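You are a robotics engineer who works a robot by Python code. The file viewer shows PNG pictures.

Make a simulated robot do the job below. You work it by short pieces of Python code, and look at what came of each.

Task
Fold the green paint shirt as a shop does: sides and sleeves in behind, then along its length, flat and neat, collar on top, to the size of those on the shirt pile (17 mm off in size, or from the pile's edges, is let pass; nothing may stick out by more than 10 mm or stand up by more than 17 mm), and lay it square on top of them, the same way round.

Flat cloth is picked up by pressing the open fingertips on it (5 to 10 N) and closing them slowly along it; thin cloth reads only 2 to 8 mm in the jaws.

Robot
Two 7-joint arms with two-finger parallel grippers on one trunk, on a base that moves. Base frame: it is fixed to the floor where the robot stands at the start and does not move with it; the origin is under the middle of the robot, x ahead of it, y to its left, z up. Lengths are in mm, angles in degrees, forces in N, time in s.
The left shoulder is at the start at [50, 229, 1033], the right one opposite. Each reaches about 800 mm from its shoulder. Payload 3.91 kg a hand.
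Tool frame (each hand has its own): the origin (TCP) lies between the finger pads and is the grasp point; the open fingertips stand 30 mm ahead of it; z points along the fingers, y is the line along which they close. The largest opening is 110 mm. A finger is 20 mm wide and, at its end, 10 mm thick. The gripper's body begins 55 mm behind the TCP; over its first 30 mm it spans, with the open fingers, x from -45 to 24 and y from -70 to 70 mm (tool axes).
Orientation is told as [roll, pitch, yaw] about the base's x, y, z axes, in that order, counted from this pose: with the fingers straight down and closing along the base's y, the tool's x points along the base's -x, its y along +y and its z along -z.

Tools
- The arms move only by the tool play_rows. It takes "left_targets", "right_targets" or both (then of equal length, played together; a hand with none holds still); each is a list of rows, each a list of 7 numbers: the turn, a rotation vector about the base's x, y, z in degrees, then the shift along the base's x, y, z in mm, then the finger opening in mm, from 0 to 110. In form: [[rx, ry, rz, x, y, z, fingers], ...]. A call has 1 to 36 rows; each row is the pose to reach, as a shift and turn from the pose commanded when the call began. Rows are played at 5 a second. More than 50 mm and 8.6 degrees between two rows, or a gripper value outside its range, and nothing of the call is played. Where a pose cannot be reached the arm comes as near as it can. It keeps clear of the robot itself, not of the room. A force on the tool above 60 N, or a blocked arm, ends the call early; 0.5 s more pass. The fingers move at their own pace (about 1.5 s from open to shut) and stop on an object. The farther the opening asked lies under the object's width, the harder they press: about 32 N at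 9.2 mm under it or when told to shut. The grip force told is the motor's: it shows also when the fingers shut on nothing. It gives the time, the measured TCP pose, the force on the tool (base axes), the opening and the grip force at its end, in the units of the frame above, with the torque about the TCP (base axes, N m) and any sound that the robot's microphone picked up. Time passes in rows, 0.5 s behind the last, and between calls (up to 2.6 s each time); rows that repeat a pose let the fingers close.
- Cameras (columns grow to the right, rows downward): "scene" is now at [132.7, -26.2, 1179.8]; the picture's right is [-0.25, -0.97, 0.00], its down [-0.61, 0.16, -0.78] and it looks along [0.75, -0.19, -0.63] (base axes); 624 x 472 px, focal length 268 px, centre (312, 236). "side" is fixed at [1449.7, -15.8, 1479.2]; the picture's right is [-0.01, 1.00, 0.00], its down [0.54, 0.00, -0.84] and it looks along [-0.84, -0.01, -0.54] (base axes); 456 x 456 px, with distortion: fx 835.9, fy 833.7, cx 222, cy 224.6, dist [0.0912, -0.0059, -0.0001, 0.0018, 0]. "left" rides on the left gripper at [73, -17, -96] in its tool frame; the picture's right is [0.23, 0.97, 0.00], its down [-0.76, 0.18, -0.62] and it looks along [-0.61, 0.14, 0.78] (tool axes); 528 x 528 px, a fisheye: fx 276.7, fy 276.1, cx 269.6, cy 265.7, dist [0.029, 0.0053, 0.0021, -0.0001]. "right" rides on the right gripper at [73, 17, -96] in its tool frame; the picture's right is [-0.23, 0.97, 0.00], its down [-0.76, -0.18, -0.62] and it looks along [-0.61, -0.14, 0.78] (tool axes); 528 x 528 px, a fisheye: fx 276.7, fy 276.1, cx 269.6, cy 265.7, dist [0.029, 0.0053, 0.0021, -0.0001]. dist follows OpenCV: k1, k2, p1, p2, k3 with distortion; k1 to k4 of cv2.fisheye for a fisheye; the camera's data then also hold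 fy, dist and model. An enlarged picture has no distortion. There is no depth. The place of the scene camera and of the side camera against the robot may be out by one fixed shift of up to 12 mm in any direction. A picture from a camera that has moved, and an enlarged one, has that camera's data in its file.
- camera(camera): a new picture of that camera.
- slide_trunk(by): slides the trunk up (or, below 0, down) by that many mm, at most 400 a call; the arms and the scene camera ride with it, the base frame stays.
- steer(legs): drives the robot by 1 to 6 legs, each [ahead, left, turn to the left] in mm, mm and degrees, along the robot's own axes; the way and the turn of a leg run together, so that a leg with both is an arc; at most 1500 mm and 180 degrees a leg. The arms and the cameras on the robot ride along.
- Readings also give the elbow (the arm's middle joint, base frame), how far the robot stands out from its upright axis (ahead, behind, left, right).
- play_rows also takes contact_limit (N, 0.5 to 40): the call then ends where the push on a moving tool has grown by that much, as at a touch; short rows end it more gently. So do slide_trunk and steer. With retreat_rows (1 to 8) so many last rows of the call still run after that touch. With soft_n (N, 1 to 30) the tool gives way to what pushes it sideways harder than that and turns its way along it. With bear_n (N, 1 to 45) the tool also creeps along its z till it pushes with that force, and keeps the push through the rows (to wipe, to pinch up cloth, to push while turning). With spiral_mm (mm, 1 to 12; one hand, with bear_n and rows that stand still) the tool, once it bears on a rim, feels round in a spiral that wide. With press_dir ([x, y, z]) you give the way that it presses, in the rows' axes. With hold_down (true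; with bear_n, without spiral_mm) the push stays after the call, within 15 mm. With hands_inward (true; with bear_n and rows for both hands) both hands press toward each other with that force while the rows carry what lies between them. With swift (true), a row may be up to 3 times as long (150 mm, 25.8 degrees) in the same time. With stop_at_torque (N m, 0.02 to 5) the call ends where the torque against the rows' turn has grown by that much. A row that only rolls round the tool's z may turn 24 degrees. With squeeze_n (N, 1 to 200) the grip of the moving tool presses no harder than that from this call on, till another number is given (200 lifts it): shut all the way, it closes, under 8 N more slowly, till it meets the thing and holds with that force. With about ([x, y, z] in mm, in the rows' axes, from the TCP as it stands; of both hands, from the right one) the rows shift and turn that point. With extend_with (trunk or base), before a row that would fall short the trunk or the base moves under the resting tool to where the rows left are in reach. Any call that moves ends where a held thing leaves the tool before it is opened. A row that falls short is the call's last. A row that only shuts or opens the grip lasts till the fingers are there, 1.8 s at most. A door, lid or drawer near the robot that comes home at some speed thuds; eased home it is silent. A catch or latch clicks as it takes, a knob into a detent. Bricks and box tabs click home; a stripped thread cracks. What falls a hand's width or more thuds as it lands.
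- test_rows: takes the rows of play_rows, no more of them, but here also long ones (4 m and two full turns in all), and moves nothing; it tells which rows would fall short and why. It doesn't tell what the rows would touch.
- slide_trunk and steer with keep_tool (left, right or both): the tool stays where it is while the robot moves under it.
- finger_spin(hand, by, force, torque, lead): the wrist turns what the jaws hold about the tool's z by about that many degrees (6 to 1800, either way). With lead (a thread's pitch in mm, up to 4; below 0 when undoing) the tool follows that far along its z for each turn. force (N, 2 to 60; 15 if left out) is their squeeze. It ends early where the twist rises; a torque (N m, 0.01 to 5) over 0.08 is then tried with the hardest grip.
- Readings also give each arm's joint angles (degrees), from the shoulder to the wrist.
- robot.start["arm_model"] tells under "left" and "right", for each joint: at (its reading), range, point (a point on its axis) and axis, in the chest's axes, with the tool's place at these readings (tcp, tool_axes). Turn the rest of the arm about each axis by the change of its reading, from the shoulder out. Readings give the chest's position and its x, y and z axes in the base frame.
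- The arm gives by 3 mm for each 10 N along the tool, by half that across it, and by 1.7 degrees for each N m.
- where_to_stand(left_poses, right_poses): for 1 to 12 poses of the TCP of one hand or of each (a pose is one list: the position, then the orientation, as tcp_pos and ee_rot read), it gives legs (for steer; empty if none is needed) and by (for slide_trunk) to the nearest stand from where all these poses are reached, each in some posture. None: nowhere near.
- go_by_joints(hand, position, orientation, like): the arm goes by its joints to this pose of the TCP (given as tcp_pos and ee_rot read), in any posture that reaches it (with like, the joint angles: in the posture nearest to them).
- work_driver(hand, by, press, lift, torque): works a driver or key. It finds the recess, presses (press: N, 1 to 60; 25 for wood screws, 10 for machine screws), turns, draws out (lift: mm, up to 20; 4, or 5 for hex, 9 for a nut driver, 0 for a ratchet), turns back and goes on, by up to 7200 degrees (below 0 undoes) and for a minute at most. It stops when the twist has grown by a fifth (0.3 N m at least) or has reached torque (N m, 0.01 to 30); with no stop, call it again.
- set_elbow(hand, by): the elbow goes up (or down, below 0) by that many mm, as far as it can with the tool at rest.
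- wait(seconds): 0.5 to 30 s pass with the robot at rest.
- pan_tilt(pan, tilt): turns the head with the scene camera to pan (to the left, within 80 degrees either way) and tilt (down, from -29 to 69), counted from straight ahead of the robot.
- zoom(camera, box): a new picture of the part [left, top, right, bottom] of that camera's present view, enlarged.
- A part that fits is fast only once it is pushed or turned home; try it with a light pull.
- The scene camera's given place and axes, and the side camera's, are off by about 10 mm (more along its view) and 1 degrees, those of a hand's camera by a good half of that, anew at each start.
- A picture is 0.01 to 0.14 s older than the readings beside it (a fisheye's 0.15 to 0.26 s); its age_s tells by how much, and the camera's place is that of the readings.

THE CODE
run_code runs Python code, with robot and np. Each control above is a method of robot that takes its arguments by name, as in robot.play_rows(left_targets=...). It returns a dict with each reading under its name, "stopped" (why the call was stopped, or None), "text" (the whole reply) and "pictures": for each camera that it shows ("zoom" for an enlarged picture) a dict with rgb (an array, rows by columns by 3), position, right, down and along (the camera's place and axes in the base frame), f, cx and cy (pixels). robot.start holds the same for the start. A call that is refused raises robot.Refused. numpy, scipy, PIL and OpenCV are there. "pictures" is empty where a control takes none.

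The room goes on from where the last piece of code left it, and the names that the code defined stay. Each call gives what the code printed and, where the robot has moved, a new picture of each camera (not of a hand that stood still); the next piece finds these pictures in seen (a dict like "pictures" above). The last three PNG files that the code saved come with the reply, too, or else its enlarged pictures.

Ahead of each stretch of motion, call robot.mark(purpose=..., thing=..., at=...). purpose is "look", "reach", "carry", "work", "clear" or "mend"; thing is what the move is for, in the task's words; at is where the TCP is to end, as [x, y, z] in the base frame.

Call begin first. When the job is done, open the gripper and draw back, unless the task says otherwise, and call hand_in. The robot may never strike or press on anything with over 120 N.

Request:
begin()

```text
The code runs in /workdir/runs/start0.
clock: 0.0
left_tcp_pos: [478.9, 138.6, 1098.2]
left_ee_rot: [0.3, 0.5, -0.2]
left_wrist_force: [0.0, 0.0, 0.0]
left_torque: [0.0, 0.0, 0.0]
left_gripper_width: 110.0
left_finger_force: 0.0
left_joint angles: [136.2, 23.1, -116.1, 74.9, -48.7, 97.7, -135.7]
left_elbow: [259.1, 334.0, 1238.0]
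right_tcp_pos: [363.8, -204.9, 1035.1]
right_ee_rot: [-0.3, 0.1, 0.1]
right_wrist_force: [0.0, 0.0, 0.0]
right_torque: [0.0, 0.0, 0.0]
right_gripper_width: 110.0
right_finger_force: 0.2
right_joint angles: [133.7, 50.4, -104.9, 113.3, -57.5, 97.6, -118.8]
right_elbow: [206.9, -455.9, 1176.1]
trunk travel left (down, up): [-253.0, 250.0]
robot x, y, heading: [-0.1, -0.7, 0.1]
stands out: [530.0, 300.0, 410.0, 520.0]
chest position: [-0.1, 0.1, 1032.9]
chest axes: [[1.0, 0.0, 0.0], [0.0, 1.0, 0.0], [0.0, 0.0, 1.0]]
head pan, tilt: [-14.2, 39.1]
at 0 s; pictures: scene, right, left, side
```

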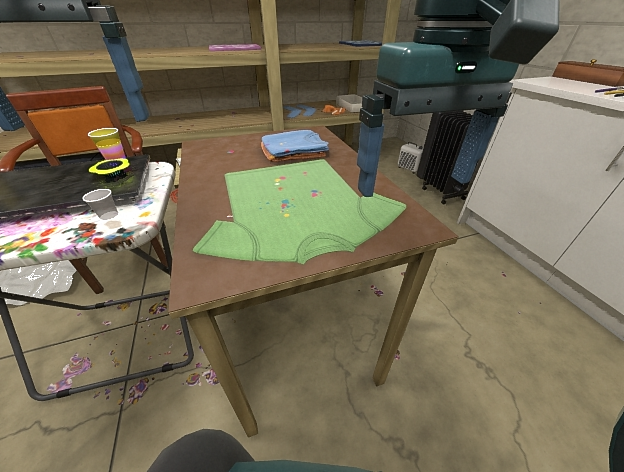

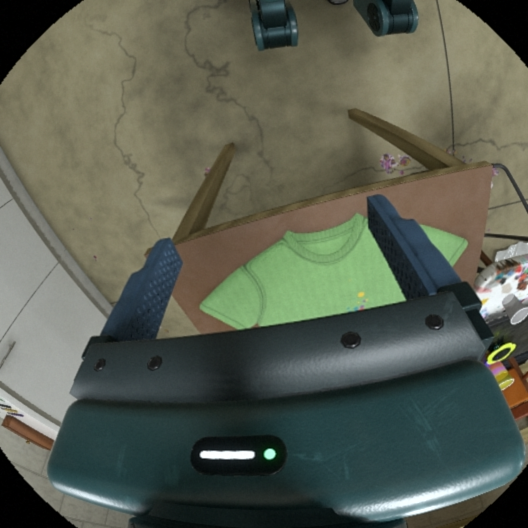

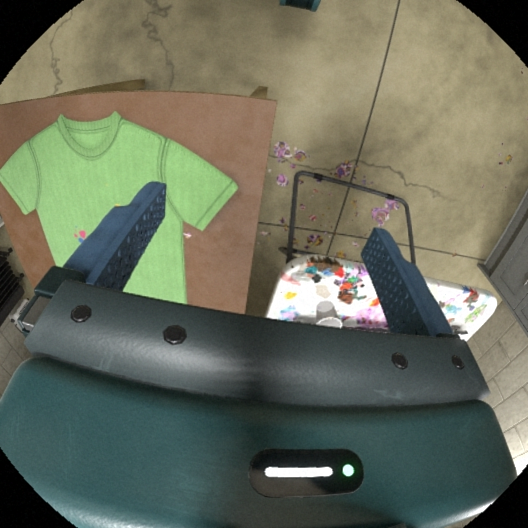

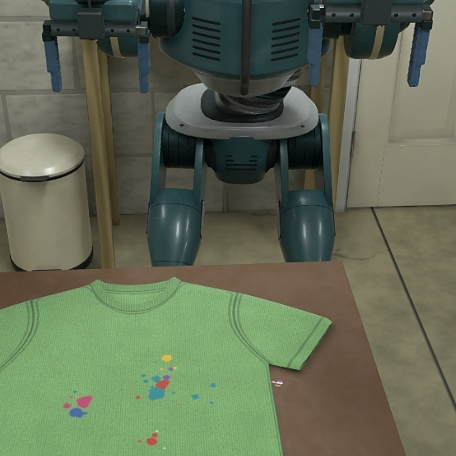

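```python
import numpy as np, cv2, json
from PIL import Image
print(robot.start.keys())
for k,v in robot.start['pictures'].items():
    print(k,{a:(b if a!='rgb' else b.shape) for a,b in v.items()})
print(json.dumps(robot.start['arm_model'],default=str))
z1=robot.zoom(camera='scene',box=[180,110,420,290])
z2=robot.zoom(camera='scene',box=[245,112,345,182])
print(z1['text'])
for z in (z1,z2):
    v=z['pictures']['zoom'];print({a:(b if a!='rgb' else b.shape) for a,b in v.items()})
```

```text
dict_keys(['stopped', 'text', 'clock', 'left_tcp_pos', 'left_ee_rot', 'left_wrist_force', 'left_torque', 'left_gripper_width', 'left_finger_force', 'left_joint angles', 'left_elbow', 'right_tcp_pos', 'right_ee_rot', 'right_wrist_force', 'right_torque', 'right_gripper_width', 'right_finger_force', 'right_joint angles', 'right_elbow', 'trunk travel left (down, up)', 'robot x, y, heading', 'stands out', 'chest position', 'chest axes', 'head pan, tilt', 'pictures', 'arm_model'])
scene {'position': array([ 132.7,  -26.2, 1179.8]), 'right': array([-0.246 , -0.9693,  0.    ]), 'down': array([-0.611 ,  0.1551, -0.7763]), 'along': array([ 0.7524, -0.191 , -0.6304]), 'f': 268.1, 'cx': 312.0, 'cy': 236.0, 'age_s': 0.042, 'rgb': (472, 624, 3)}
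right {'position': array([ 291. , -187.3, 1131.5]), 'right': array([ 0.226 ,  0.9741, -0.006 ]), 'down': array([ 0.762, -0.173,  0.624]), 'along': array([ 0.6069, -0.1456, -0.7814]), 'f': 276.7, 'cx': 269.6, 'cy': 265.7, 'fy': 276.1, 'dist': array([ 0.029 ,  0.0053,  0.0021, -0.0001]), 'model': 'fisheye', 'age_s': 0.241, 'rgb': (528, 528, 3)}
left {'position': array([ 406.5,  121.2, 1194.7]), 'right': array([-0.2239,  0.9746,  0.0059]), 'down': array([0.7664, 0.1723, 0.6189]), 'along': array([ 0.6021,  0.1431, -0.7855]), 'f': 276.7, 'cx': 269.6, 'cy': 265.7, 'fy': 276.1, 'dist': array([ 0.029 ,  0.0053,  0.0021, -0.0001]), 'model': 'fisheye', 'age_s': 0.189, 'rgb': (528, 528, 3)}
side {'position': array([1449.7,  -15.8, 1479.2]), 'right': array([-0.0064,  1.    ,  0.    ]), 'down': array([ 0.5376,  0.0035, -0.8432]), 'along': array([-0.8432, -0.0054, -0.5376]), 'f': 835.9, 'cx': 222.0, 'cy': 224.6, 'fy': 833.7, 'dist': array([ 0.0912, -0.0059, -0.0001,  0.0018,  0.    ]), 'model': 'radial', 'age_s': 0.028, 'rgb': (456, 456, 3)}
{"left": {"at": [136.2, 23.09, -116.08, 74.86, -48.68, 97.74, -135.69], "range": [[-66.0, 170.0], [-23.0, 147.0], [-147.0, 147.0], [2.0, 144.0], [-164.0, 164.0], [-115.0, 115.0], [-172.0, 172.0]], "point": [[50.0, 164.6, 0.0], [50.0, 229.0, 0.0], [109.2, 265.5, 61.7], [258.6, 334.1, 204.8], [335.9, 279.2, 229.9], [480.4, 137.4, 255.4], [479.9, 137.8, 200.4]], "axis": [[0.0, -1.0, 0.0], [-0.7217, 0.0, 0.6922], [-0.6367, -0.3922, -0.6639], [0.5289, 0.4045, -0.7461], [-0.708, 0.695, -0.1251], [0.7007, 0.7135, -0.0016], [0.008, -0.0056, 1.0]], "slides": [false, false, false, false, false, false, false], "tcp": [478.8, 138.5, 65.4], "tool_axes": [[-1.0, 0.0029, 0.008], [0.003, 1.0, 0.0056], [-0.008, 0.0056, -1.0]]}, "right": {"at": [133.74, 50.43, -104.94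, 113.28, -57.45, 97.63, -118.79], "range": [[-66.0, 170.0], [-23.0, 147.0], [-147.0, 147.0], [2.0, 144.0], [-164.0, 164.0], [-115.0, 115.0], [-172.0, 172.0]], "point": [[50.0, -164.6, 0.0], [50.0, -229.0, 0.0], [92.8, -300.7, 41.0], [207.0, -455.7, 143.1], [266.8, -381.4, 166.1], [364.0, -204.0, 192.2], [363.9, -204.2, 137.2]], "axis": [[0.0, -1.0, 0.0], [0.6913, 0.0, -0.7225], [0.4602, -0.7709, 0.4404], [-0.5244, 0.1642, 0.8355], [0.4762, 0.87, 0.128], [-0.8771, 0.4802, -0.001], [-0.0015, -0.0048, -1.0]], "slides": [false, false, false, false, false, false, false], "tcp": [363.7, -204.9, 2.2], "tool_axes": [[-1.0, -0.0015, 0.0015], [-0.0015, 1.0, -0.0048], [-0.0015, -0.0048, -1.0]]}}
2.60 times; it has an f, cx and cy of its own
{'position': array([ 132.7,  -26.2, 1179.8]), 'right': array([-0.246 , -0.9693,  0.    ]), 'down': array([-0.611 ,  0.1551, -0.7763]), 'along': array([ 0.7524, -0.191 , -0.6304]), 'f': 697.1, 'cx': 343.2, 'cy': 329.6, 'age_s': 0.042, 'rgb': (472, 624, 3)}
{'position': array([ 132.7,  -26.2, 1179.8]), 'right': array([-0.246 , -0.9693,  0.    ]), 'down': array([-0.611 ,  0.1551, -0.7763]), 'along': array([ 0.7524, -0.191 , -0.6304]), 'f': 1673.0, 'cx': 418.1, 'cy': 791.4, 'age_s': 0.042, 'rgb': (472, 624, 3)}
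at 0 s; pictures: 002_zoom.png, 003_zoom.png
```

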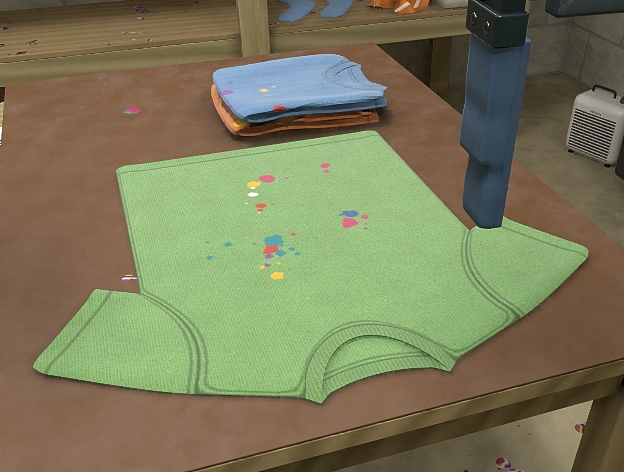

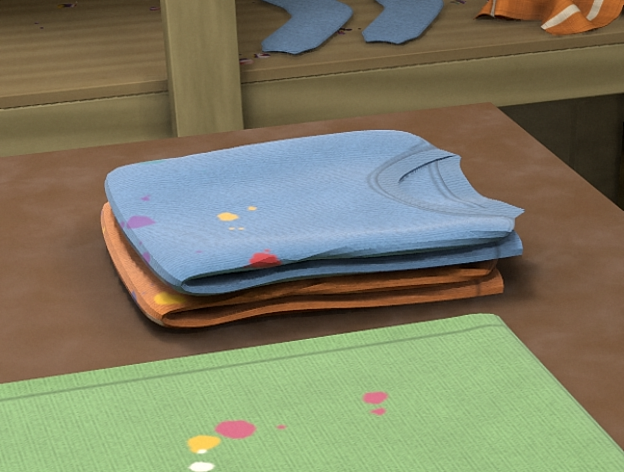

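```python
def ray(cam,u,v):
    f=cam['f'];fy=cam.get('fy',f)
    K=np.array([[f,0,cam['cx']],[0,fy,cam['cy']],[0,0,1.]])
    m=cam.get('model')
    p=np.array([[[u,v]]],float)
    if m=='fisheye': x,y=cv2.fisheye.undistortPoints(p,K,np.array(cam['dist'],float))[0,0]
    elif m=='radial': x,y=cv2.undistortPoints(p,K,np.array(cam['dist'],float))[0,0]
    else: x,y=(u-cam['cx'])/f,(v-cam['cy'])/fy
    d=x*np.array(cam['right'])+y*np.array(cam['down'])+np.array(cam['along'])
    return np.array(cam['position'],float),d/np.linalg.norm(d)
def onz(cam,u,v,z):
    o,d=ray(cam,u,v);return o+d*(z-o[2])/d[2]
def proj(cam,P):
    P=np.atleast_2d(np.array(P,float))-np.array(cam['position'])
    X=np.stack([P@cam['right'],P@cam['down'],P@cam['along']],1)
    f=cam['f'];fy=cam.get('fy',f);m=cam.get('model')
    x=X[:,0]/X[:,2];y=X[:,1]/X[:,2]
    if m=='fisheye':
        r=np.hypot(X[:,0],X[:,1]);th=np.arctan2(r,X[:,2]);k=cam['dist']
        td=th*(1+k[0]*th**2+k[1]*th**4+k[2]*th**6+k[3]*th**8)
        x=X[:,0]/np.maximum(r,1e-9)*td;y=X[:,1]/np.maximum(r,1e-9)*td
    elif m=='radial':
        k1,k2,p1,p2,k3=cam['dist'];r2=x*x+y*y;c=1+k1*r2+k2*r2**2+k3*r2**3
        x,y=x*c+2*p1*x*y+p2*(r2+2*x*x),y*c+p1*(r2+2*y*y)+2*p2*x*y
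    return np.stack([f*x+cam['cx'],fy*y+cam['cy']],1)
def tri(obs):
    A=np.zeros((3,3));b=np.zeros(3);R=[]
    for cam,u,v in obs:
        o,d=ray(cam,u,v);M=np.eye(3)-np.outer(d,d);A+=M;b+=M@o;R.append((o,M))
    p=np.linalg.solve(A,b)
    return p.round(1),[round(float(np.linalg.norm(M@(p-o))),1) for o,M in R]
def ortho(cam,z,x0,x1,y0,y1,s=1.0,grid=50):
    # picture: up = +x, left=+y
    xs=np.arange(x1,x0,-1/s);ys=np.arange(y1,y0,-1/s)
    X,Y=np.meshgrid(xs,ys,indexing='ij')
    P=np.stack([X.ravel(),Y.ravel(),np.full(X.size,z)],1)
    uv=proj(cam,P).astype(np.float32).reshape(X.shape+(2,))
    im=cv2.remap(np.ascontiguousarray(cam['rgb']),uv[...,0],uv[...,1],cv2.INTER_CUBIC)
    if grid:
        ov=im.copy()
        for gx in range(int(np.ceil(x0/grid))*grid,int(x1),grid):
            r=int(round((x1-gx)*s));cv2.line(ov,(0,r),(im.shape[1],r),(255,255,255),1)
        for gy in range(int(np.ceil(y0/grid))*grid,int(y1),grid):
            c=int(round((y1-gy)*s));cv2.line(ov,(c,0),(c,im.shape[0]),(255,255,255),1)
        im=cv2.addWeighted(ov,0.3,im,0.7,0)
        for gx in range(int(np.ceil(x0/grid))*grid,int(x1),grid):
            r=int(round((x1-gx)*s));cv2.putText(im,str(gx),(0,r-2),0,0.38,(255,255,0),1)
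        for gy in range(int(np.ceil(y0/grid))*grid,int(y1),grid):
            c=int(round((y1-gy)*s));cv2.putText(im,str(gy),(c+1,10),0,0.38,(255,255,0),1)
    return im
def save(im,n): Image.fromarray(np.ascontiguousarray(im)).save(n)
S0=robot.start['pictures'];Z1=z1['pictures']['zoom'];Z2=z2['pictures']['zoom']
for name,obs in dict(
 sleeveL=[(Z1,33,368),(S0['side'],332,321),(S0['left'],238,186),(S0['right'],467,243)],
 colL=[(Z1,321,403),(S0['side'],175,277),(S0['left'],115,111),(S0['right'],359,213)],
 colR=[(Z1,451,372),(S0['side'],98,280),(S0['left'],62,114),(S0['right'],288,231)],
 yellow=[(Z1,277,275),(S0['side'],167,358),(S0['right'],361,294.5)],
 tabL=[(S0['scene'],168,313),(S0['side'],342,262),(S0['left'],276,100),(S0['right'],491,163)],
 pink=[(Z1,349,223),(S0['side'],84,402),(S0['left'],82,234)],
 ).items():
    print(name,tri(obs),tri(obs[1:]),tri(obs[:2]))
z3=robot.zoom(camera='left',box=[0,80,260,340])
z4=robot.zoom(camera='right',box=[190,150,490,400])
z5=robot.zoom(camera='side',box=[0,240,350,456])
```

```text
sleeveL (array([591.5, 113. , 785.2]), [16.9, 9.6, 14.8, 11.8]) (array([587.4, 113.4, 775.9]), [10.4, 7.7, 10.9]) (array([607.1, 118.2, 794.6]), [1.9, 1.9])
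colL (array([493.8, -98.2, 789.4]), [15.4, 12.0, 12.4, 7.0]) (array([489.3, -97.4, 780.8]), [9.0, 7.1, 8.7]) (array([508.8, -95.5, 794. ]), [8.4, 8.4])
colR (array([ 501. , -204.4,  790. ]), [16.5, 11.5, 12.7, 6.3]) (array([ 497.1, -203.9,  781.4]), [7.7, 6.2, 9.6]) (array([ 514.2, -202.9,  795.2]), [10.3, 10.3])
yellow (array([673. , -97.5, 790.9]), [12.8, 9.4, 13.6]) (array([665.6, -96.6, 781.3]), [7.7, 7.7]) (array([682.3, -93.8, 798.9]), [6.6, 6.6])
tabL (array([447.1, 142.5, 778. ]), [15.3, 10.2, 13.6, 13.0]) (array([441.5, 143.4, 768. ]), [11.1, 7.8, 10.6]) (array([461.1, 148.8, 784.9]), [1.8, 1.8])
pink (array([ 738.9, -184.9,  791.9]), [17.8, 9.8, 16.2]) (array([ 730.6, -186.4,  775.8]), [4.9, 4.9]) (array([ 755.9, -183.6,  800. ]), [7.4, 7.4])
at 0 s; pictures: 004_zoom.png, 005_zoom.png, 006_zoom.png
```

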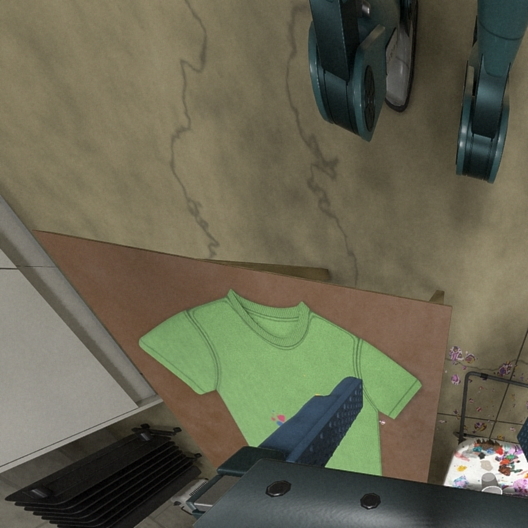

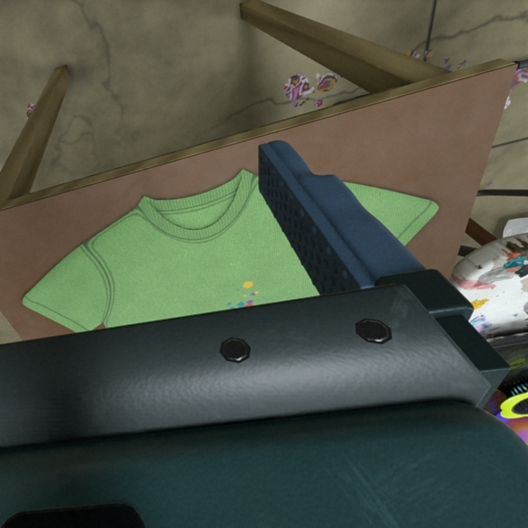

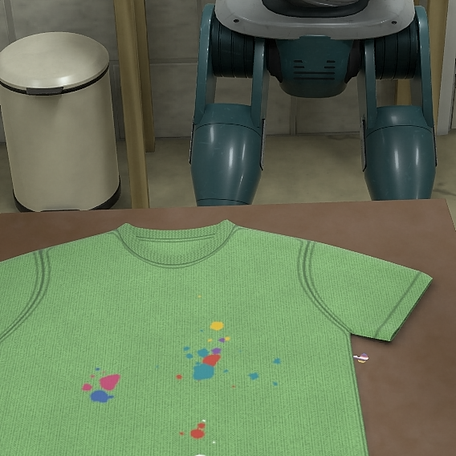

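```python
ims=[ortho(c,780,400,1300,-520,220,s=0.8) for c in (S0['scene'],S0['side'],S0['left'],S0['right'])]
save(np.hstack(ims[:2]),'a.png');save(np.hstack(ims[2:]),'b.png')
save(ortho(Z1,780,400,1300,-520,220,s=1.2),'c.png')
```

```text
at 0 s; pictures: a.png, b.png, c.png
```

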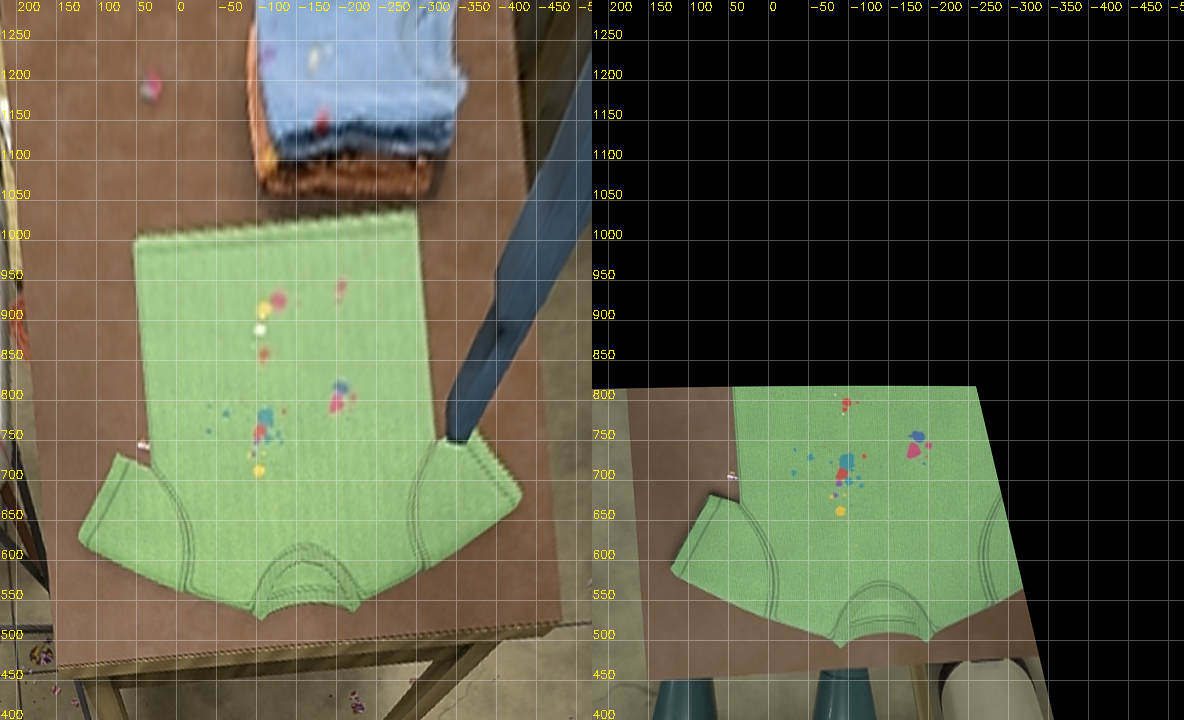

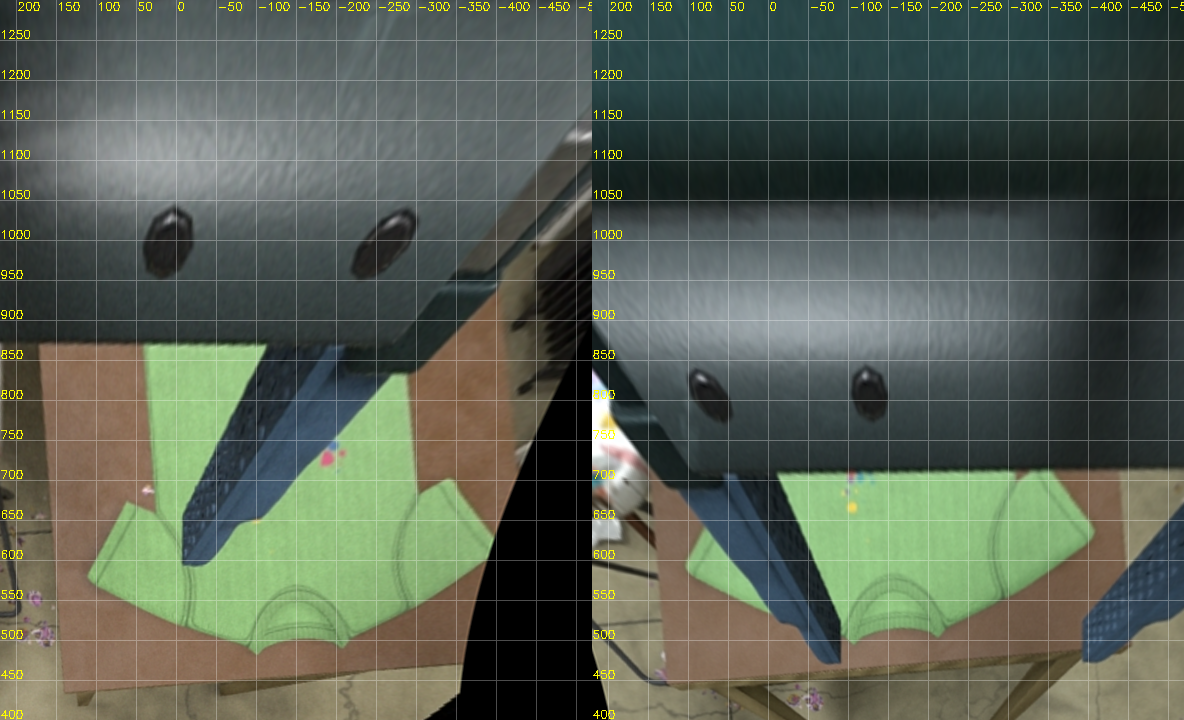

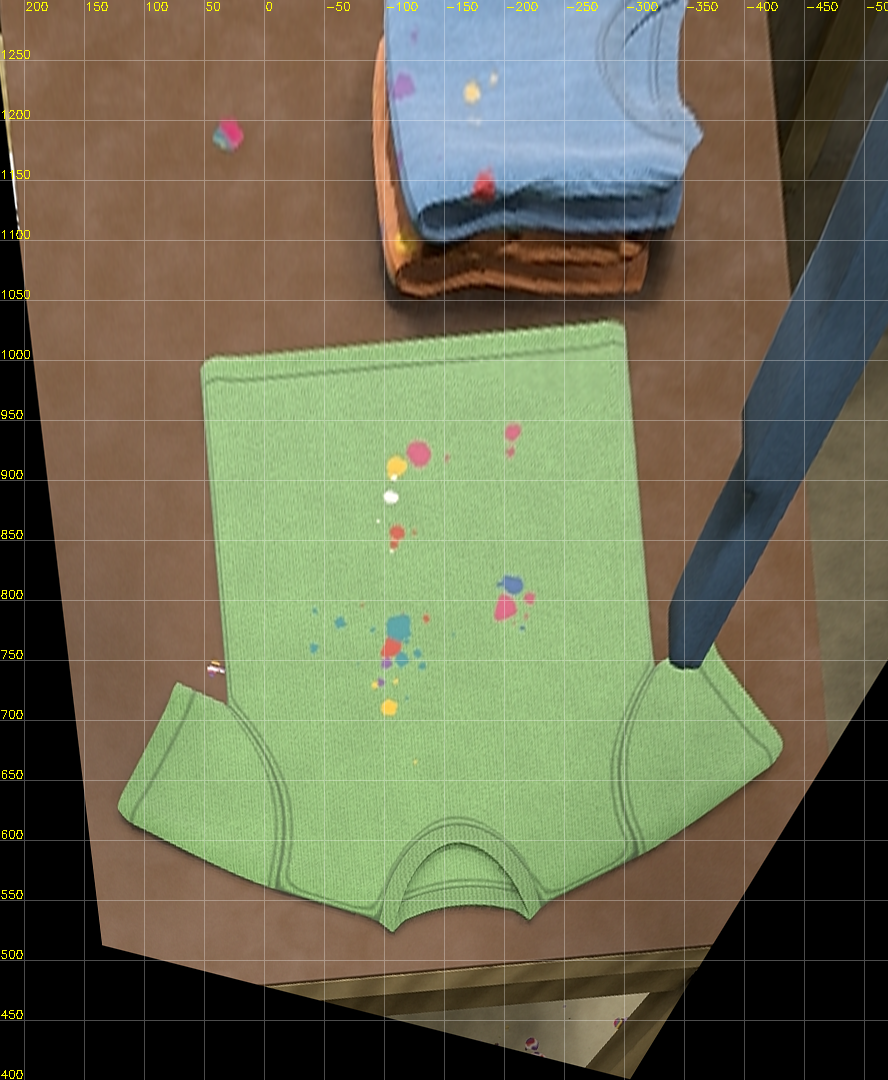

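```python
sc=S0['scene']
for n,(u,v) in dict(cab1=(461,222),cab2=(624,345),legL=(252,436),legR=(378,386),heater=(425,190),heater2=(447,203),shelfpost=(372,175),foldleg=(190,360),foldleg2=(35,398)).items():
    print(n,onz(sc,u,v,0).round())
for n,(u,v) in dict(nl=(168,313),nr=(457,237),fr=(324,126),fl=(183,141)).items(): print(n,onz(sc,u,v,795).round())
save(ortho(sc,0,-300,2200,-1800,1200,s=0.35,grid=200),'a.png')
save(ortho(S0['right'],0,-800,1700,-1800,1200,s=0.35,grid=200),'b.png')
zc=robot.zoom(camera='scene',box=[280,215,380,285])
save(zc['pictures']['zoom']['rgb'],'c.png')
```

```text
cab1 [ 1428. -1502.     0.]
cab2 [  404. -1593.     0.]
legL [476. 112.   0.]
legR [ 521. -406.    0.]
heater [ 1921. -1512.     0.]
heater2 [ 1685. -1566.     0.]
shelfpost [ 2307. -1179.     0.]
foldleg [826. 358.   0.]
foldleg2 [817. 944.   0.]
nl [452. 143. 795.]
nr [ 508. -460.  795.]
fr [1357. -394.  795.]
fl [1310.  213.  795.]
at 0 s; pictures: a.png, b.png, c.png
```

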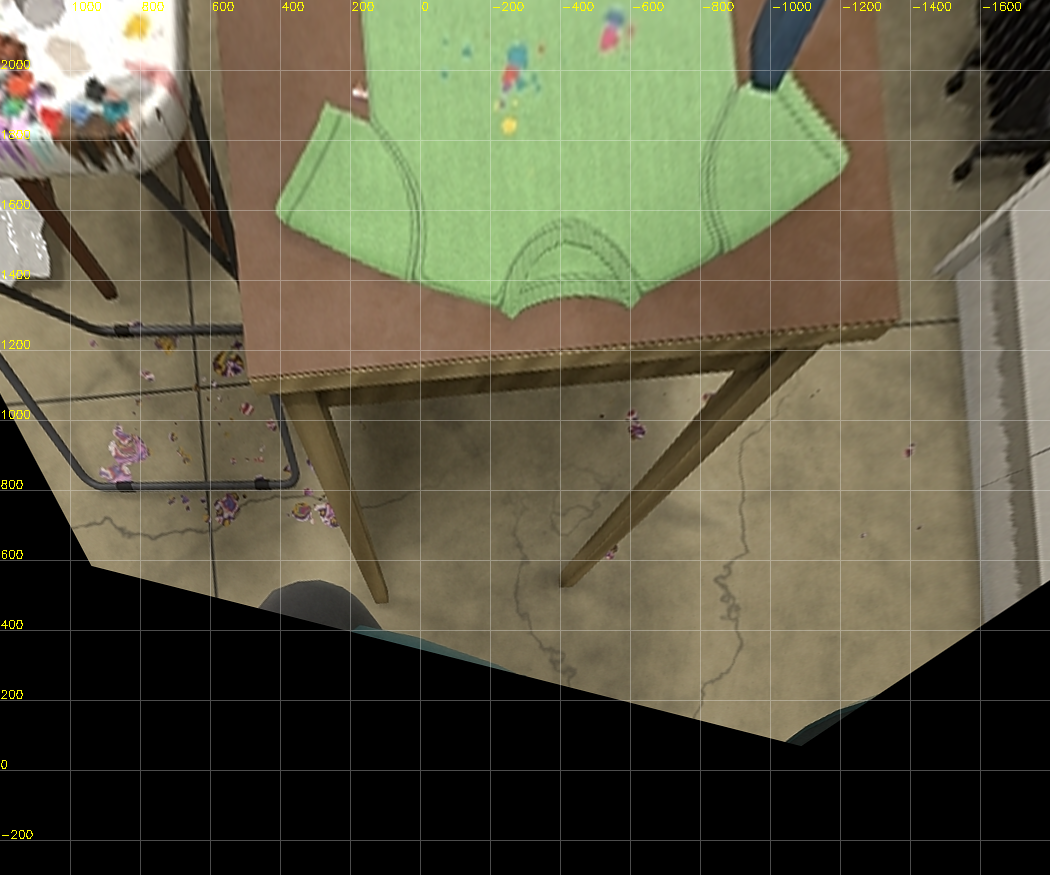

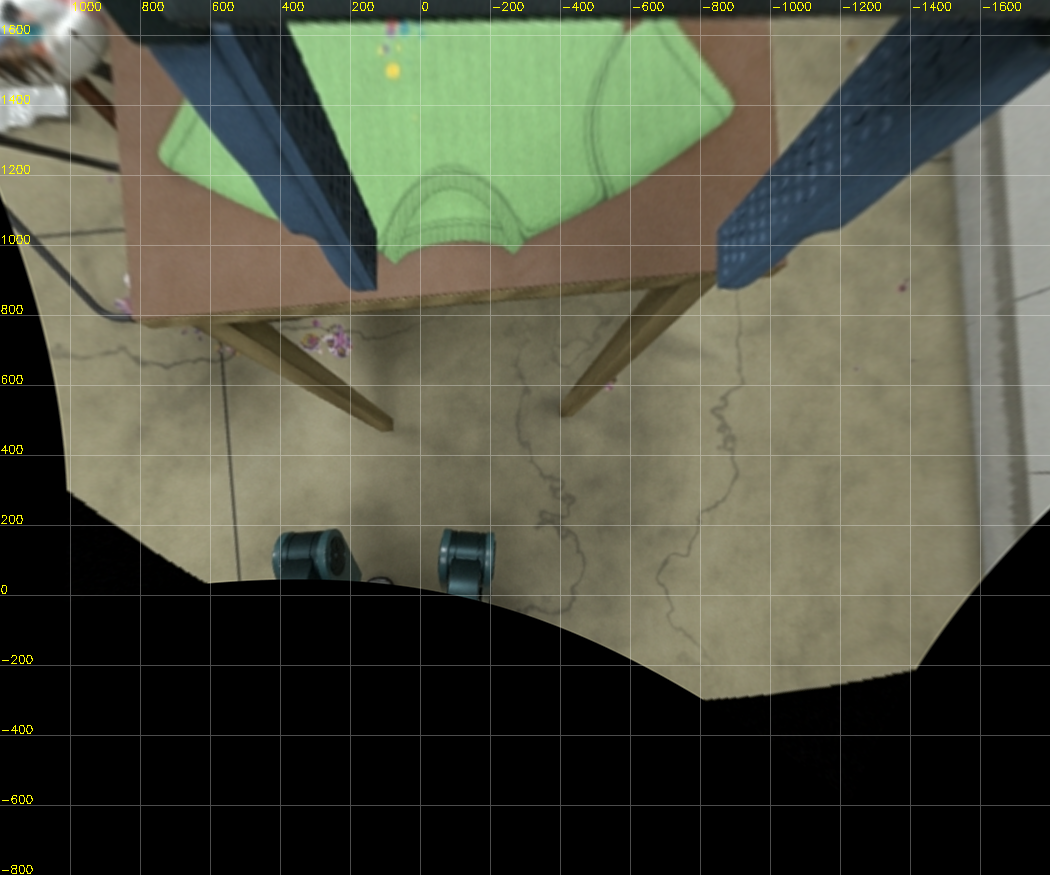

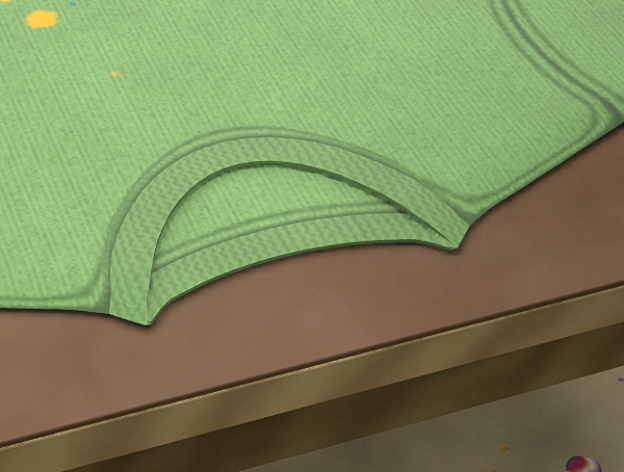

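```python
from scipy.spatial.transform import Rotation as Rot
R0=np.diag([-1.,1,-1])
def toolR(rpy): return Rot.from_euler('xyz',rpy,degrees=True).as_matrix()@R0
def tipcorners(st,h):
    p=np.array(st[h+'_tcp_pos']);R=toolR(st[h+'_ee_rot']);w=st[h+'_gripper_width']/2
    return [np.array([p+R@np.array([x,s*y,30]) for x,y in((-10,w),(10,w),(10,w+10),(-10,w+10))]) for s in(1,-1)]
def drawtips(cam,st,hs=('left','right')):
    im=cam['rgb'].copy()
    for h in hs:
        for c in tipcorners(st,h):
            uv=proj(cam,c)-0.5
            if np.abs(uv).max()<5000: cv2.polylines(im,[np.round(uv).astype(np.int32)],True,(255,0,0),1)
    return im
ZA=robot.zoom(camera='scene',box=[330,160,410,220])['pictures']['zoom']
ZB=robot.zoom(camera='scene',box=[100,85,180,145])['pictures']['zoom']
save(np.hstack([drawtips(ZA,robot.start),drawtips(ZB,robot.start)]),'a.png')
ZC=robot.zoom(camera='side',box=[35,10,165,140])['pictures']['zoom']
ZD=robot.zoom(camera='side',box=[300,10,430,140])['pictures']['zoom']
save(np.hstack([drawtips(ZC,robot.start),drawtips(ZD,robot.start)]),'b.png')
save(np.hstack([drawtips(S0['left'],robot.start,['left']),drawtips(S0['right'],robot.start,['right'])]),'c.png')
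for z in (ZA,ZC,z3['pictures']['zoom']): print({a:b for a,b in z.items() if a!='rgb'})
```

```text
{'position': array([ 132.7,  -26.2, 1179.8]), 'right': array([-0.246 , -0.9693,  0.    ]), 'down': array([-0.611 ,  0.1551, -0.7763]), 'along': array([ 0.7524, -0.191 , -0.6304]), 'f': 2091.2, 'cx': -140.4, 'cy': 594.8, 'age_s': 0.042}
{'position': array([1449.7,  -15.8, 1479.2]), 'right': array([-0.0064,  1.    ,  0.    ]), 'down': array([ 0.5376,  0.0035, -0.8432]), 'along': array([-0.8432, -0.0054, -0.5376]), 'f': 2945.1, 'cx': 655.9, 'cy': 753.3, 'age_s': 0.028}
{'position': array([ 406.5,  121.2, 1194.7]), 'right': array([-0.2239,  0.9746,  0.0059]), 'down': array([0.7664, 0.1723, 0.6189]), 'along': array([ 0.6021,  0.1431, -0.7855]), 'f': 208.0, 'cx': 445.7, 'cy': 445.7, 'age_s': 0.189}
at 0 s; pictures: a.png, b.png, c.png
```

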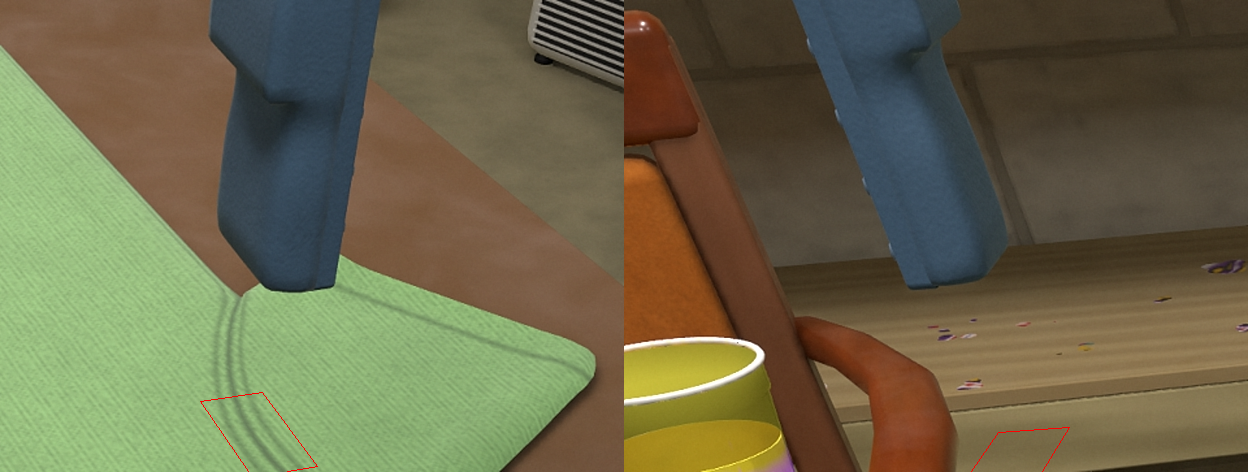

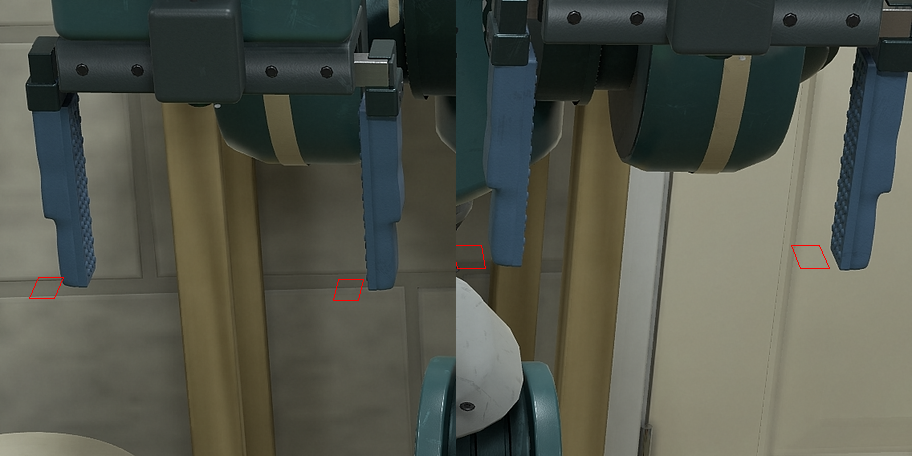

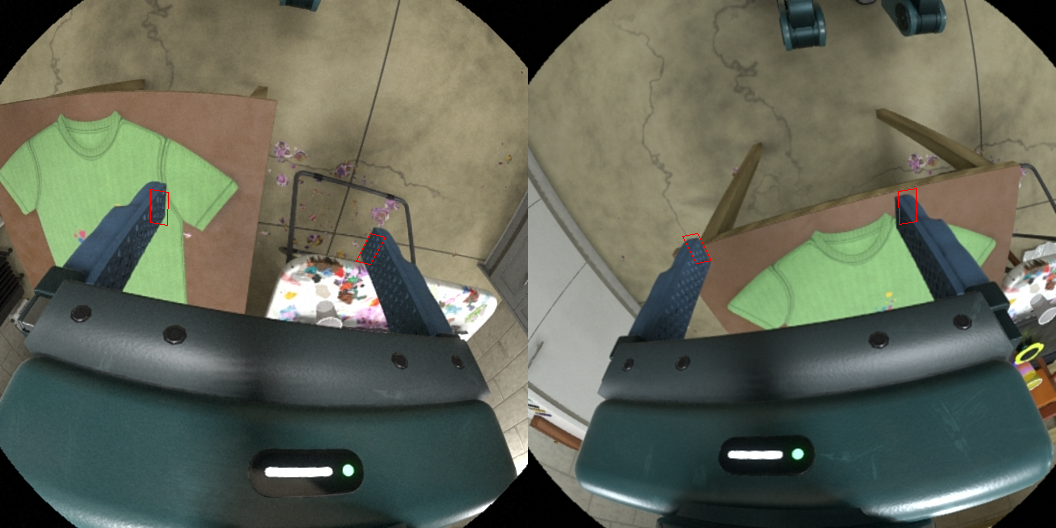

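```python
ZL1=robot.zoom(camera='left',box=[115,160,205,250])['pictures']['zoom']
ZL2=robot.zoom(camera='left',box=[335,205,425,295])['pictures']['zoom']
ZR1=robot.zoom(camera='right',box=[120,215,210,305])['pictures']['zoom']
ZR2=robot.zoom(camera='right',box=[335,170,425,260])['pictures']['zoom']
save(np.vstack([np.hstack([drawtips(ZL1,robot.start,['left']),drawtips(ZL2,robot.start,['left'])]),np.hstack([drawtips(ZR1,robot.start,['right']),drawtips(ZR2,robot.start,['right'])])]),'a.png')
print({a:b for a,b in ZL1.items() if a!='rgb'})
save(np.hstack([ortho(S0['scene'],0,400,1100,100,800,s=0.9,grid=100),ortho(S0['left'],0,400,1100,100,800,s=0.9,grid=100)]),'b.png')
```

```text
{'position': array([ 406.5,  121.2, 1194.7]), 'right': array([-0.2239,  0.9746,  0.0059]), 'down': array([0.7664, 0.1723, 0.6189]), 'along': array([ 0.6021,  0.1431, -0.7855]), 'f': 1278.4, 'cx': 831.5, 'cy': 585.6, 'age_s': 0.189}
at 0 s; pictures: a.png, b.png
```

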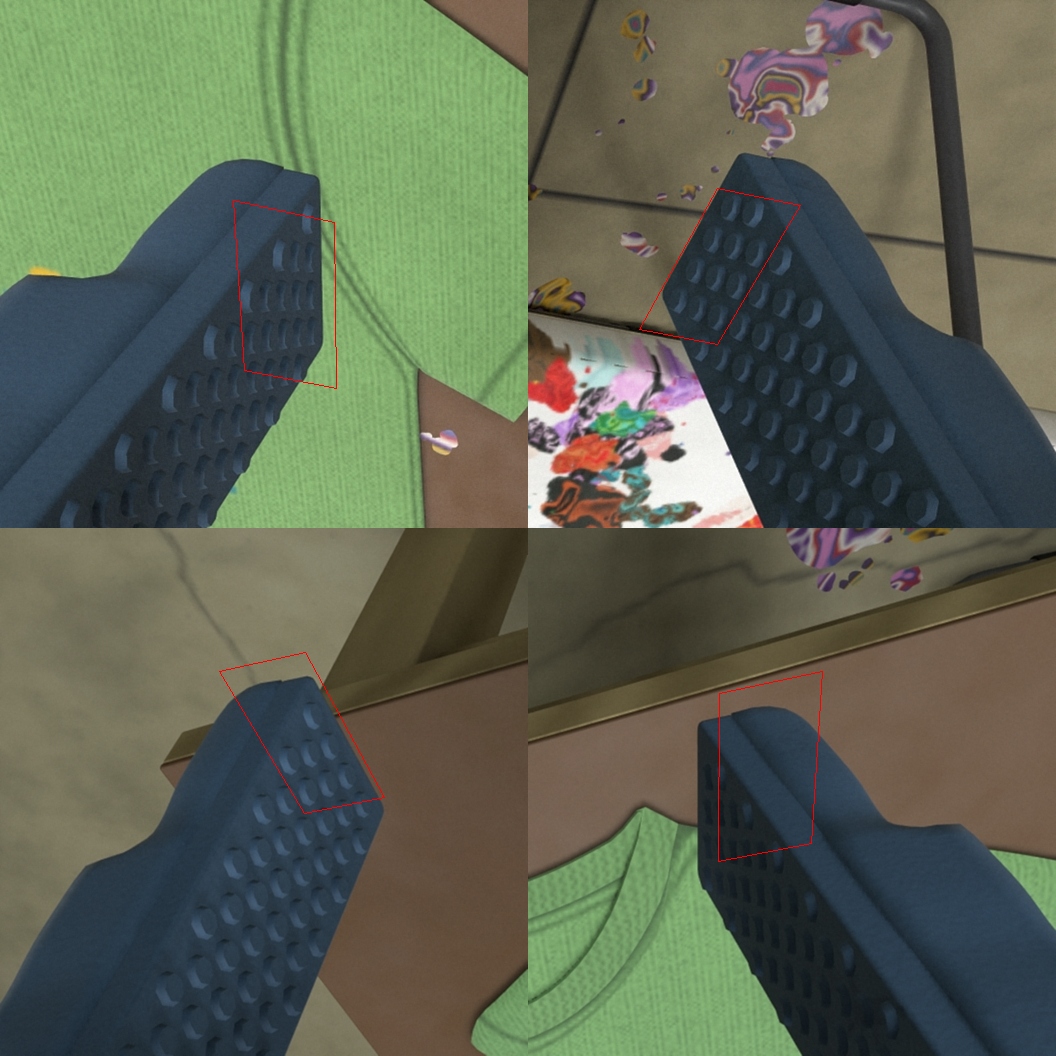

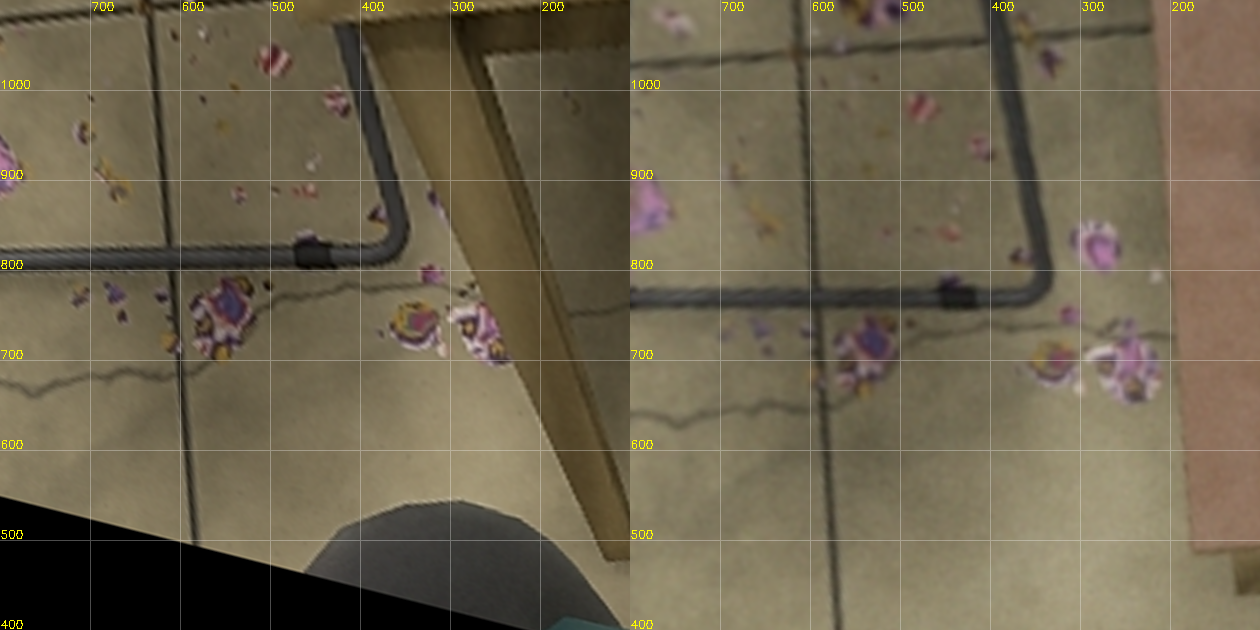

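```python
from scipy.optimize import least_squares
CAL={k:np.zeros(6) for k in('scene','side','left','right')}
def fix(cam,name,c=None):
    c=CAL[name] if c is None else c
    A=np.stack([cam['right'],cam['down'],cam['along']],1).astype(float)
    U,_,Vt=np.linalg.svd(A);A=U@Vt
    B=A@Rot.from_rotvec(np.radians(c[3:])).as_matrix()
    o=dict(cam);o['position']=np.array(cam['position'])+A@c[:3]
    o['right'],o['down'],o['along']=B[:,0],B[:,1],B[:,2];return o
def tiles(name,box,n=(2,2)):
    l,t,r,b=box;out=[]
    xs=np.linspace(l,r,n[0]+1);ys=np.linspace(t,b,n[1]+1)
    H,W=S0[name]['rgb'].shape[:2]
    for i in range(n[0]):
        for j in range(n[1]):
            bx=[int(max(0,xs[i]-3)),int(max(0,ys[j]-3)),int(min(W,xs[i+1]+3)),int(min(H,ys[j+1]+3))]
            out.append(robot.zoom(camera=name,box=bx)['pictures']['zoom'])
    return out
def addgrid(im,x0,x1,y0,y1,s,grid):
    ov=im.copy()
    gxs=range(int(np.ceil(x0/grid))*grid,int(x1),grid);gys=range(int(np.ceil(y0/grid))*grid,int(y1),grid)
    for gx in gxs: r=int(round((x1-gx)*s));cv2.line(ov,(0,r),(im.shape[1],r),(255,255,255),1)
    for gy in gys: c=int(round((y1-gy)*s));cv2.line(ov,(c,0),(c,im.shape[0]),(255,255,255),1)
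    im=cv2.addWeighted(ov,0.3,im,0.7,0)
    for gx in gxs: r=int(round((x1-gx)*s));cv2.putText(im,str(gx),(0,r-2),0,0.38,(255,255,0),1)
    for gy in gys: c=int(round((y1-gy)*s));cv2.putText(im,str(gy),(c+1,10),0,0.38,(255,255,0),1)
    return im
def mosaic(cams,name,z,x0,x1,y0,y1,s=1.0,grid=50,T=None):
    xs=np.arange(x1,x0,-1/s);ys=np.arange(y1,y0,-1/s)
    X,Y=np.meshgrid(xs,ys,indexing='ij')
    P=np.stack([X.ravel(),Y.ravel(),np.full(X.size,z)],1)
    if T is not None: P=T(P)
    im=np.zeros(X.shape+(3,),np.uint8)
    for cam in cams:
        c=fix(cam,name) if name else cam
        uv=(proj(c,P)-0.5).astype(np.float32).reshape(X.shape+(2,))
        H,W=c['rgb'].shape[:2]
        ok=(uv[...,0]>0)&(uv[...,0]<W-1)&(uv[...,1]>0)&(uv[...,1]<H-1)&(((P-c['position'])@c['along']).reshape(X.shape)>0)
        w=cv2.remap(np.ascontiguousarray(c['rgb']),uv[...,0],uv[...,1],cv2.INTER_LINEAR)
        im[ok]=w[ok]
    return addgrid(im,x0,x1,y0,y1,s,grid) if grid else im
T0={'scene':tiles('scene',[150,110,470,330],(3,3)),'side':tiles('side',[0,250,456,456],(2,1)),'left':tiles('left',[0,85,285,305],(3,2)),'right':tiles('right',[160,150,500,340],(3,2))}
F0={'scene':tiles('scene',[40,270,460,440],(3,2)),'left':tiles('left',[260,120,440,270],(2,2)),'right':tiles('right',[80,100,440,290],(3,2))}
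st=robot.start
def tp(h,p,st=robot.start): return np.array(st[h+'_tcp_pos'])+toolR(st[h+'_ee_rot'])@np.array(p,float)
known=[('scene',ZA,(297,289),'right',(9.5,60,30)),('scene',ZA,(217,228),'right',(-10,65,29)),('scene',ZB,(321,285),'left',(9.5,-60,30)),('scene',ZB,(384,240),'left',(-10,-65,29)),
('side',ZC,(75,286.5),'right',(-9.5,-60,30)),('side',ZC,(380.5,290),'right',(-9.5,60,30)),('side',ZD,(50.5,265.5),'left',(-9.5,-60,30)),('side',ZD,(396.5,269.5),'left',(-9.5,60,30)),
('left',ZL1,(320,177),'left',(10,-55,30)),('left',ZL1,(322,351),'left',(-10,-55,30)),('left',ZL2,(213,151),'left',(10,55,30)),('left',ZL2,(134,294),'left',(-10,55,30)),
('right',ZR1,(313,148),'right',(10,-55,30)),('right',ZR1,(385,278),'right',(-10,-55,30)),('right',ZR2,(170,194),'right',(10,55,30)),('right',ZR2,(171,356),'right',(-10,55,30))]
pts=[('T',[('scene',Z1,(33,368)),('side',S0['side'],(332,321)),('left',S0['left'],(238,186)),('right',S0['right'],(467,243))]),
('T',[('scene',Z1,(321,403)),('side',S0['side'],(175,277)),('left',S0['left'],(115,111)),('right',S0['right'],(359,213))]),
('T',[('scene',Z1,(451,372)),('side',S0['side'],(98,280)),('left',S0['left'],(62,114)),('right',S0['right'],(288,231))]),
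('T',[('scene',Z1,(277,275)),('side',S0['side'],(167,358)),('right',S0['right'],(361,294.5))]),
('T',[('scene',Z1,(349,223)),('side',S0['side'],(84,402)),('left',S0['left'],(82,234))]),
('F',[('scene',S0['scene'],proj(S0['scene'],[1033,497,0])[0]),('left',S0['left'],proj(S0['left'],[980,475,0])[0])]),
('F',[('scene',S0['scene'],proj(S0['scene'],[738,338,0])[0]),('left',S0['left'],proj(S0['left'],[697,328,0])[0])])]
names=['scene','side','left','right']
def BA(pts,sig=0.3):
    def res(x):
        C={n:x[6*i:6*i+6] for i,n in enumerate(names)};h=x[24];E={'left':x[25:28],'right':x[28:31]}
        r=[]
        for n in names:
            s=np.array([9,9,13,.7,.7,.7]) if n in('scene','side') else np.array([3,3,5,.45,.45,.45])
            r+=list(C[n]/s)
        r+=list(x[25:31]/2.2)
        cache={}
        def G(n,cam):
            k=id(cam)
            if k not in cache:
                c=fix(cam,n,C[n])
                if n in E: c['position']=c['position']+E[n]
                cache[k]=c
            return cache[k]
        for n,cam,uv,hd,p in known:
            o,d=ray(G(n,cam),*uv);v=tp(hd,p)+E[hd]-o;r+=list((v-d*(v@d))/(0.4 if n==hd else 1.0))
        for kind,obs in pts:
            z=h if kind=='T' else 0
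            P=np.array([onz(G(n,cam),uv[0],uv[1],z)[:2] for n,cam,uv in obs])
            r+=list((P-P.mean(0)).ravel()/(1.2 if kind=='T' else 3.5))
        return np.array(r)
    x0=np.concatenate([CAL[n] for n in names]+[[780.],np.zeros(6)])
    s=least_squares(res,x0,loss='soft_l1',f_scale=2)
    for i,n in enumerate(names): CAL[n]=s.x[6*i:6*i+6];print(n,CAL[n].round(2))
    print('h',s.x[24],'E',s.x[25:].round(1),'rms',np.sqrt(np.mean(s.fun**2)), 'sd h',np.sqrt(np.linalg.inv(s.jac.T@s.jac)[24,24]))
    return s
s=BA(pts);H=s.x[24]
ims=[mosaic(T0[n],n,H,400,1000,-480,200,s=0.9) for n in names]
save(np.vstack([np.hstack(ims[:2]),np.hstack(ims[2:])]),'a.png')
ims=[mosaic(F0[n],n,0,400,1200,-1000,900,s=0.5,grid=100) for n in('scene','left','right')]
save(np.vstack(ims),'b.png')
```

```text
scene [-2.95 18.66 13.62 -0.61  0.48  0.2 ]
side [-6.33  2.04  6.33  0.07 -0.29 -0.24]
left [ 0.01  2.13  4.78 -0.52 -0.22 -0.12]
right [ 0.19 -0.47 -3.86  0.48  0.21 -0.15]
h 779.5696471316044 E [ 1.  -0.8 -0.8 -0.7  1.   1.7] rms 0.627281363898635 sd h 2.3154562837854007
at 0 s; pictures: a.png, b.png
```

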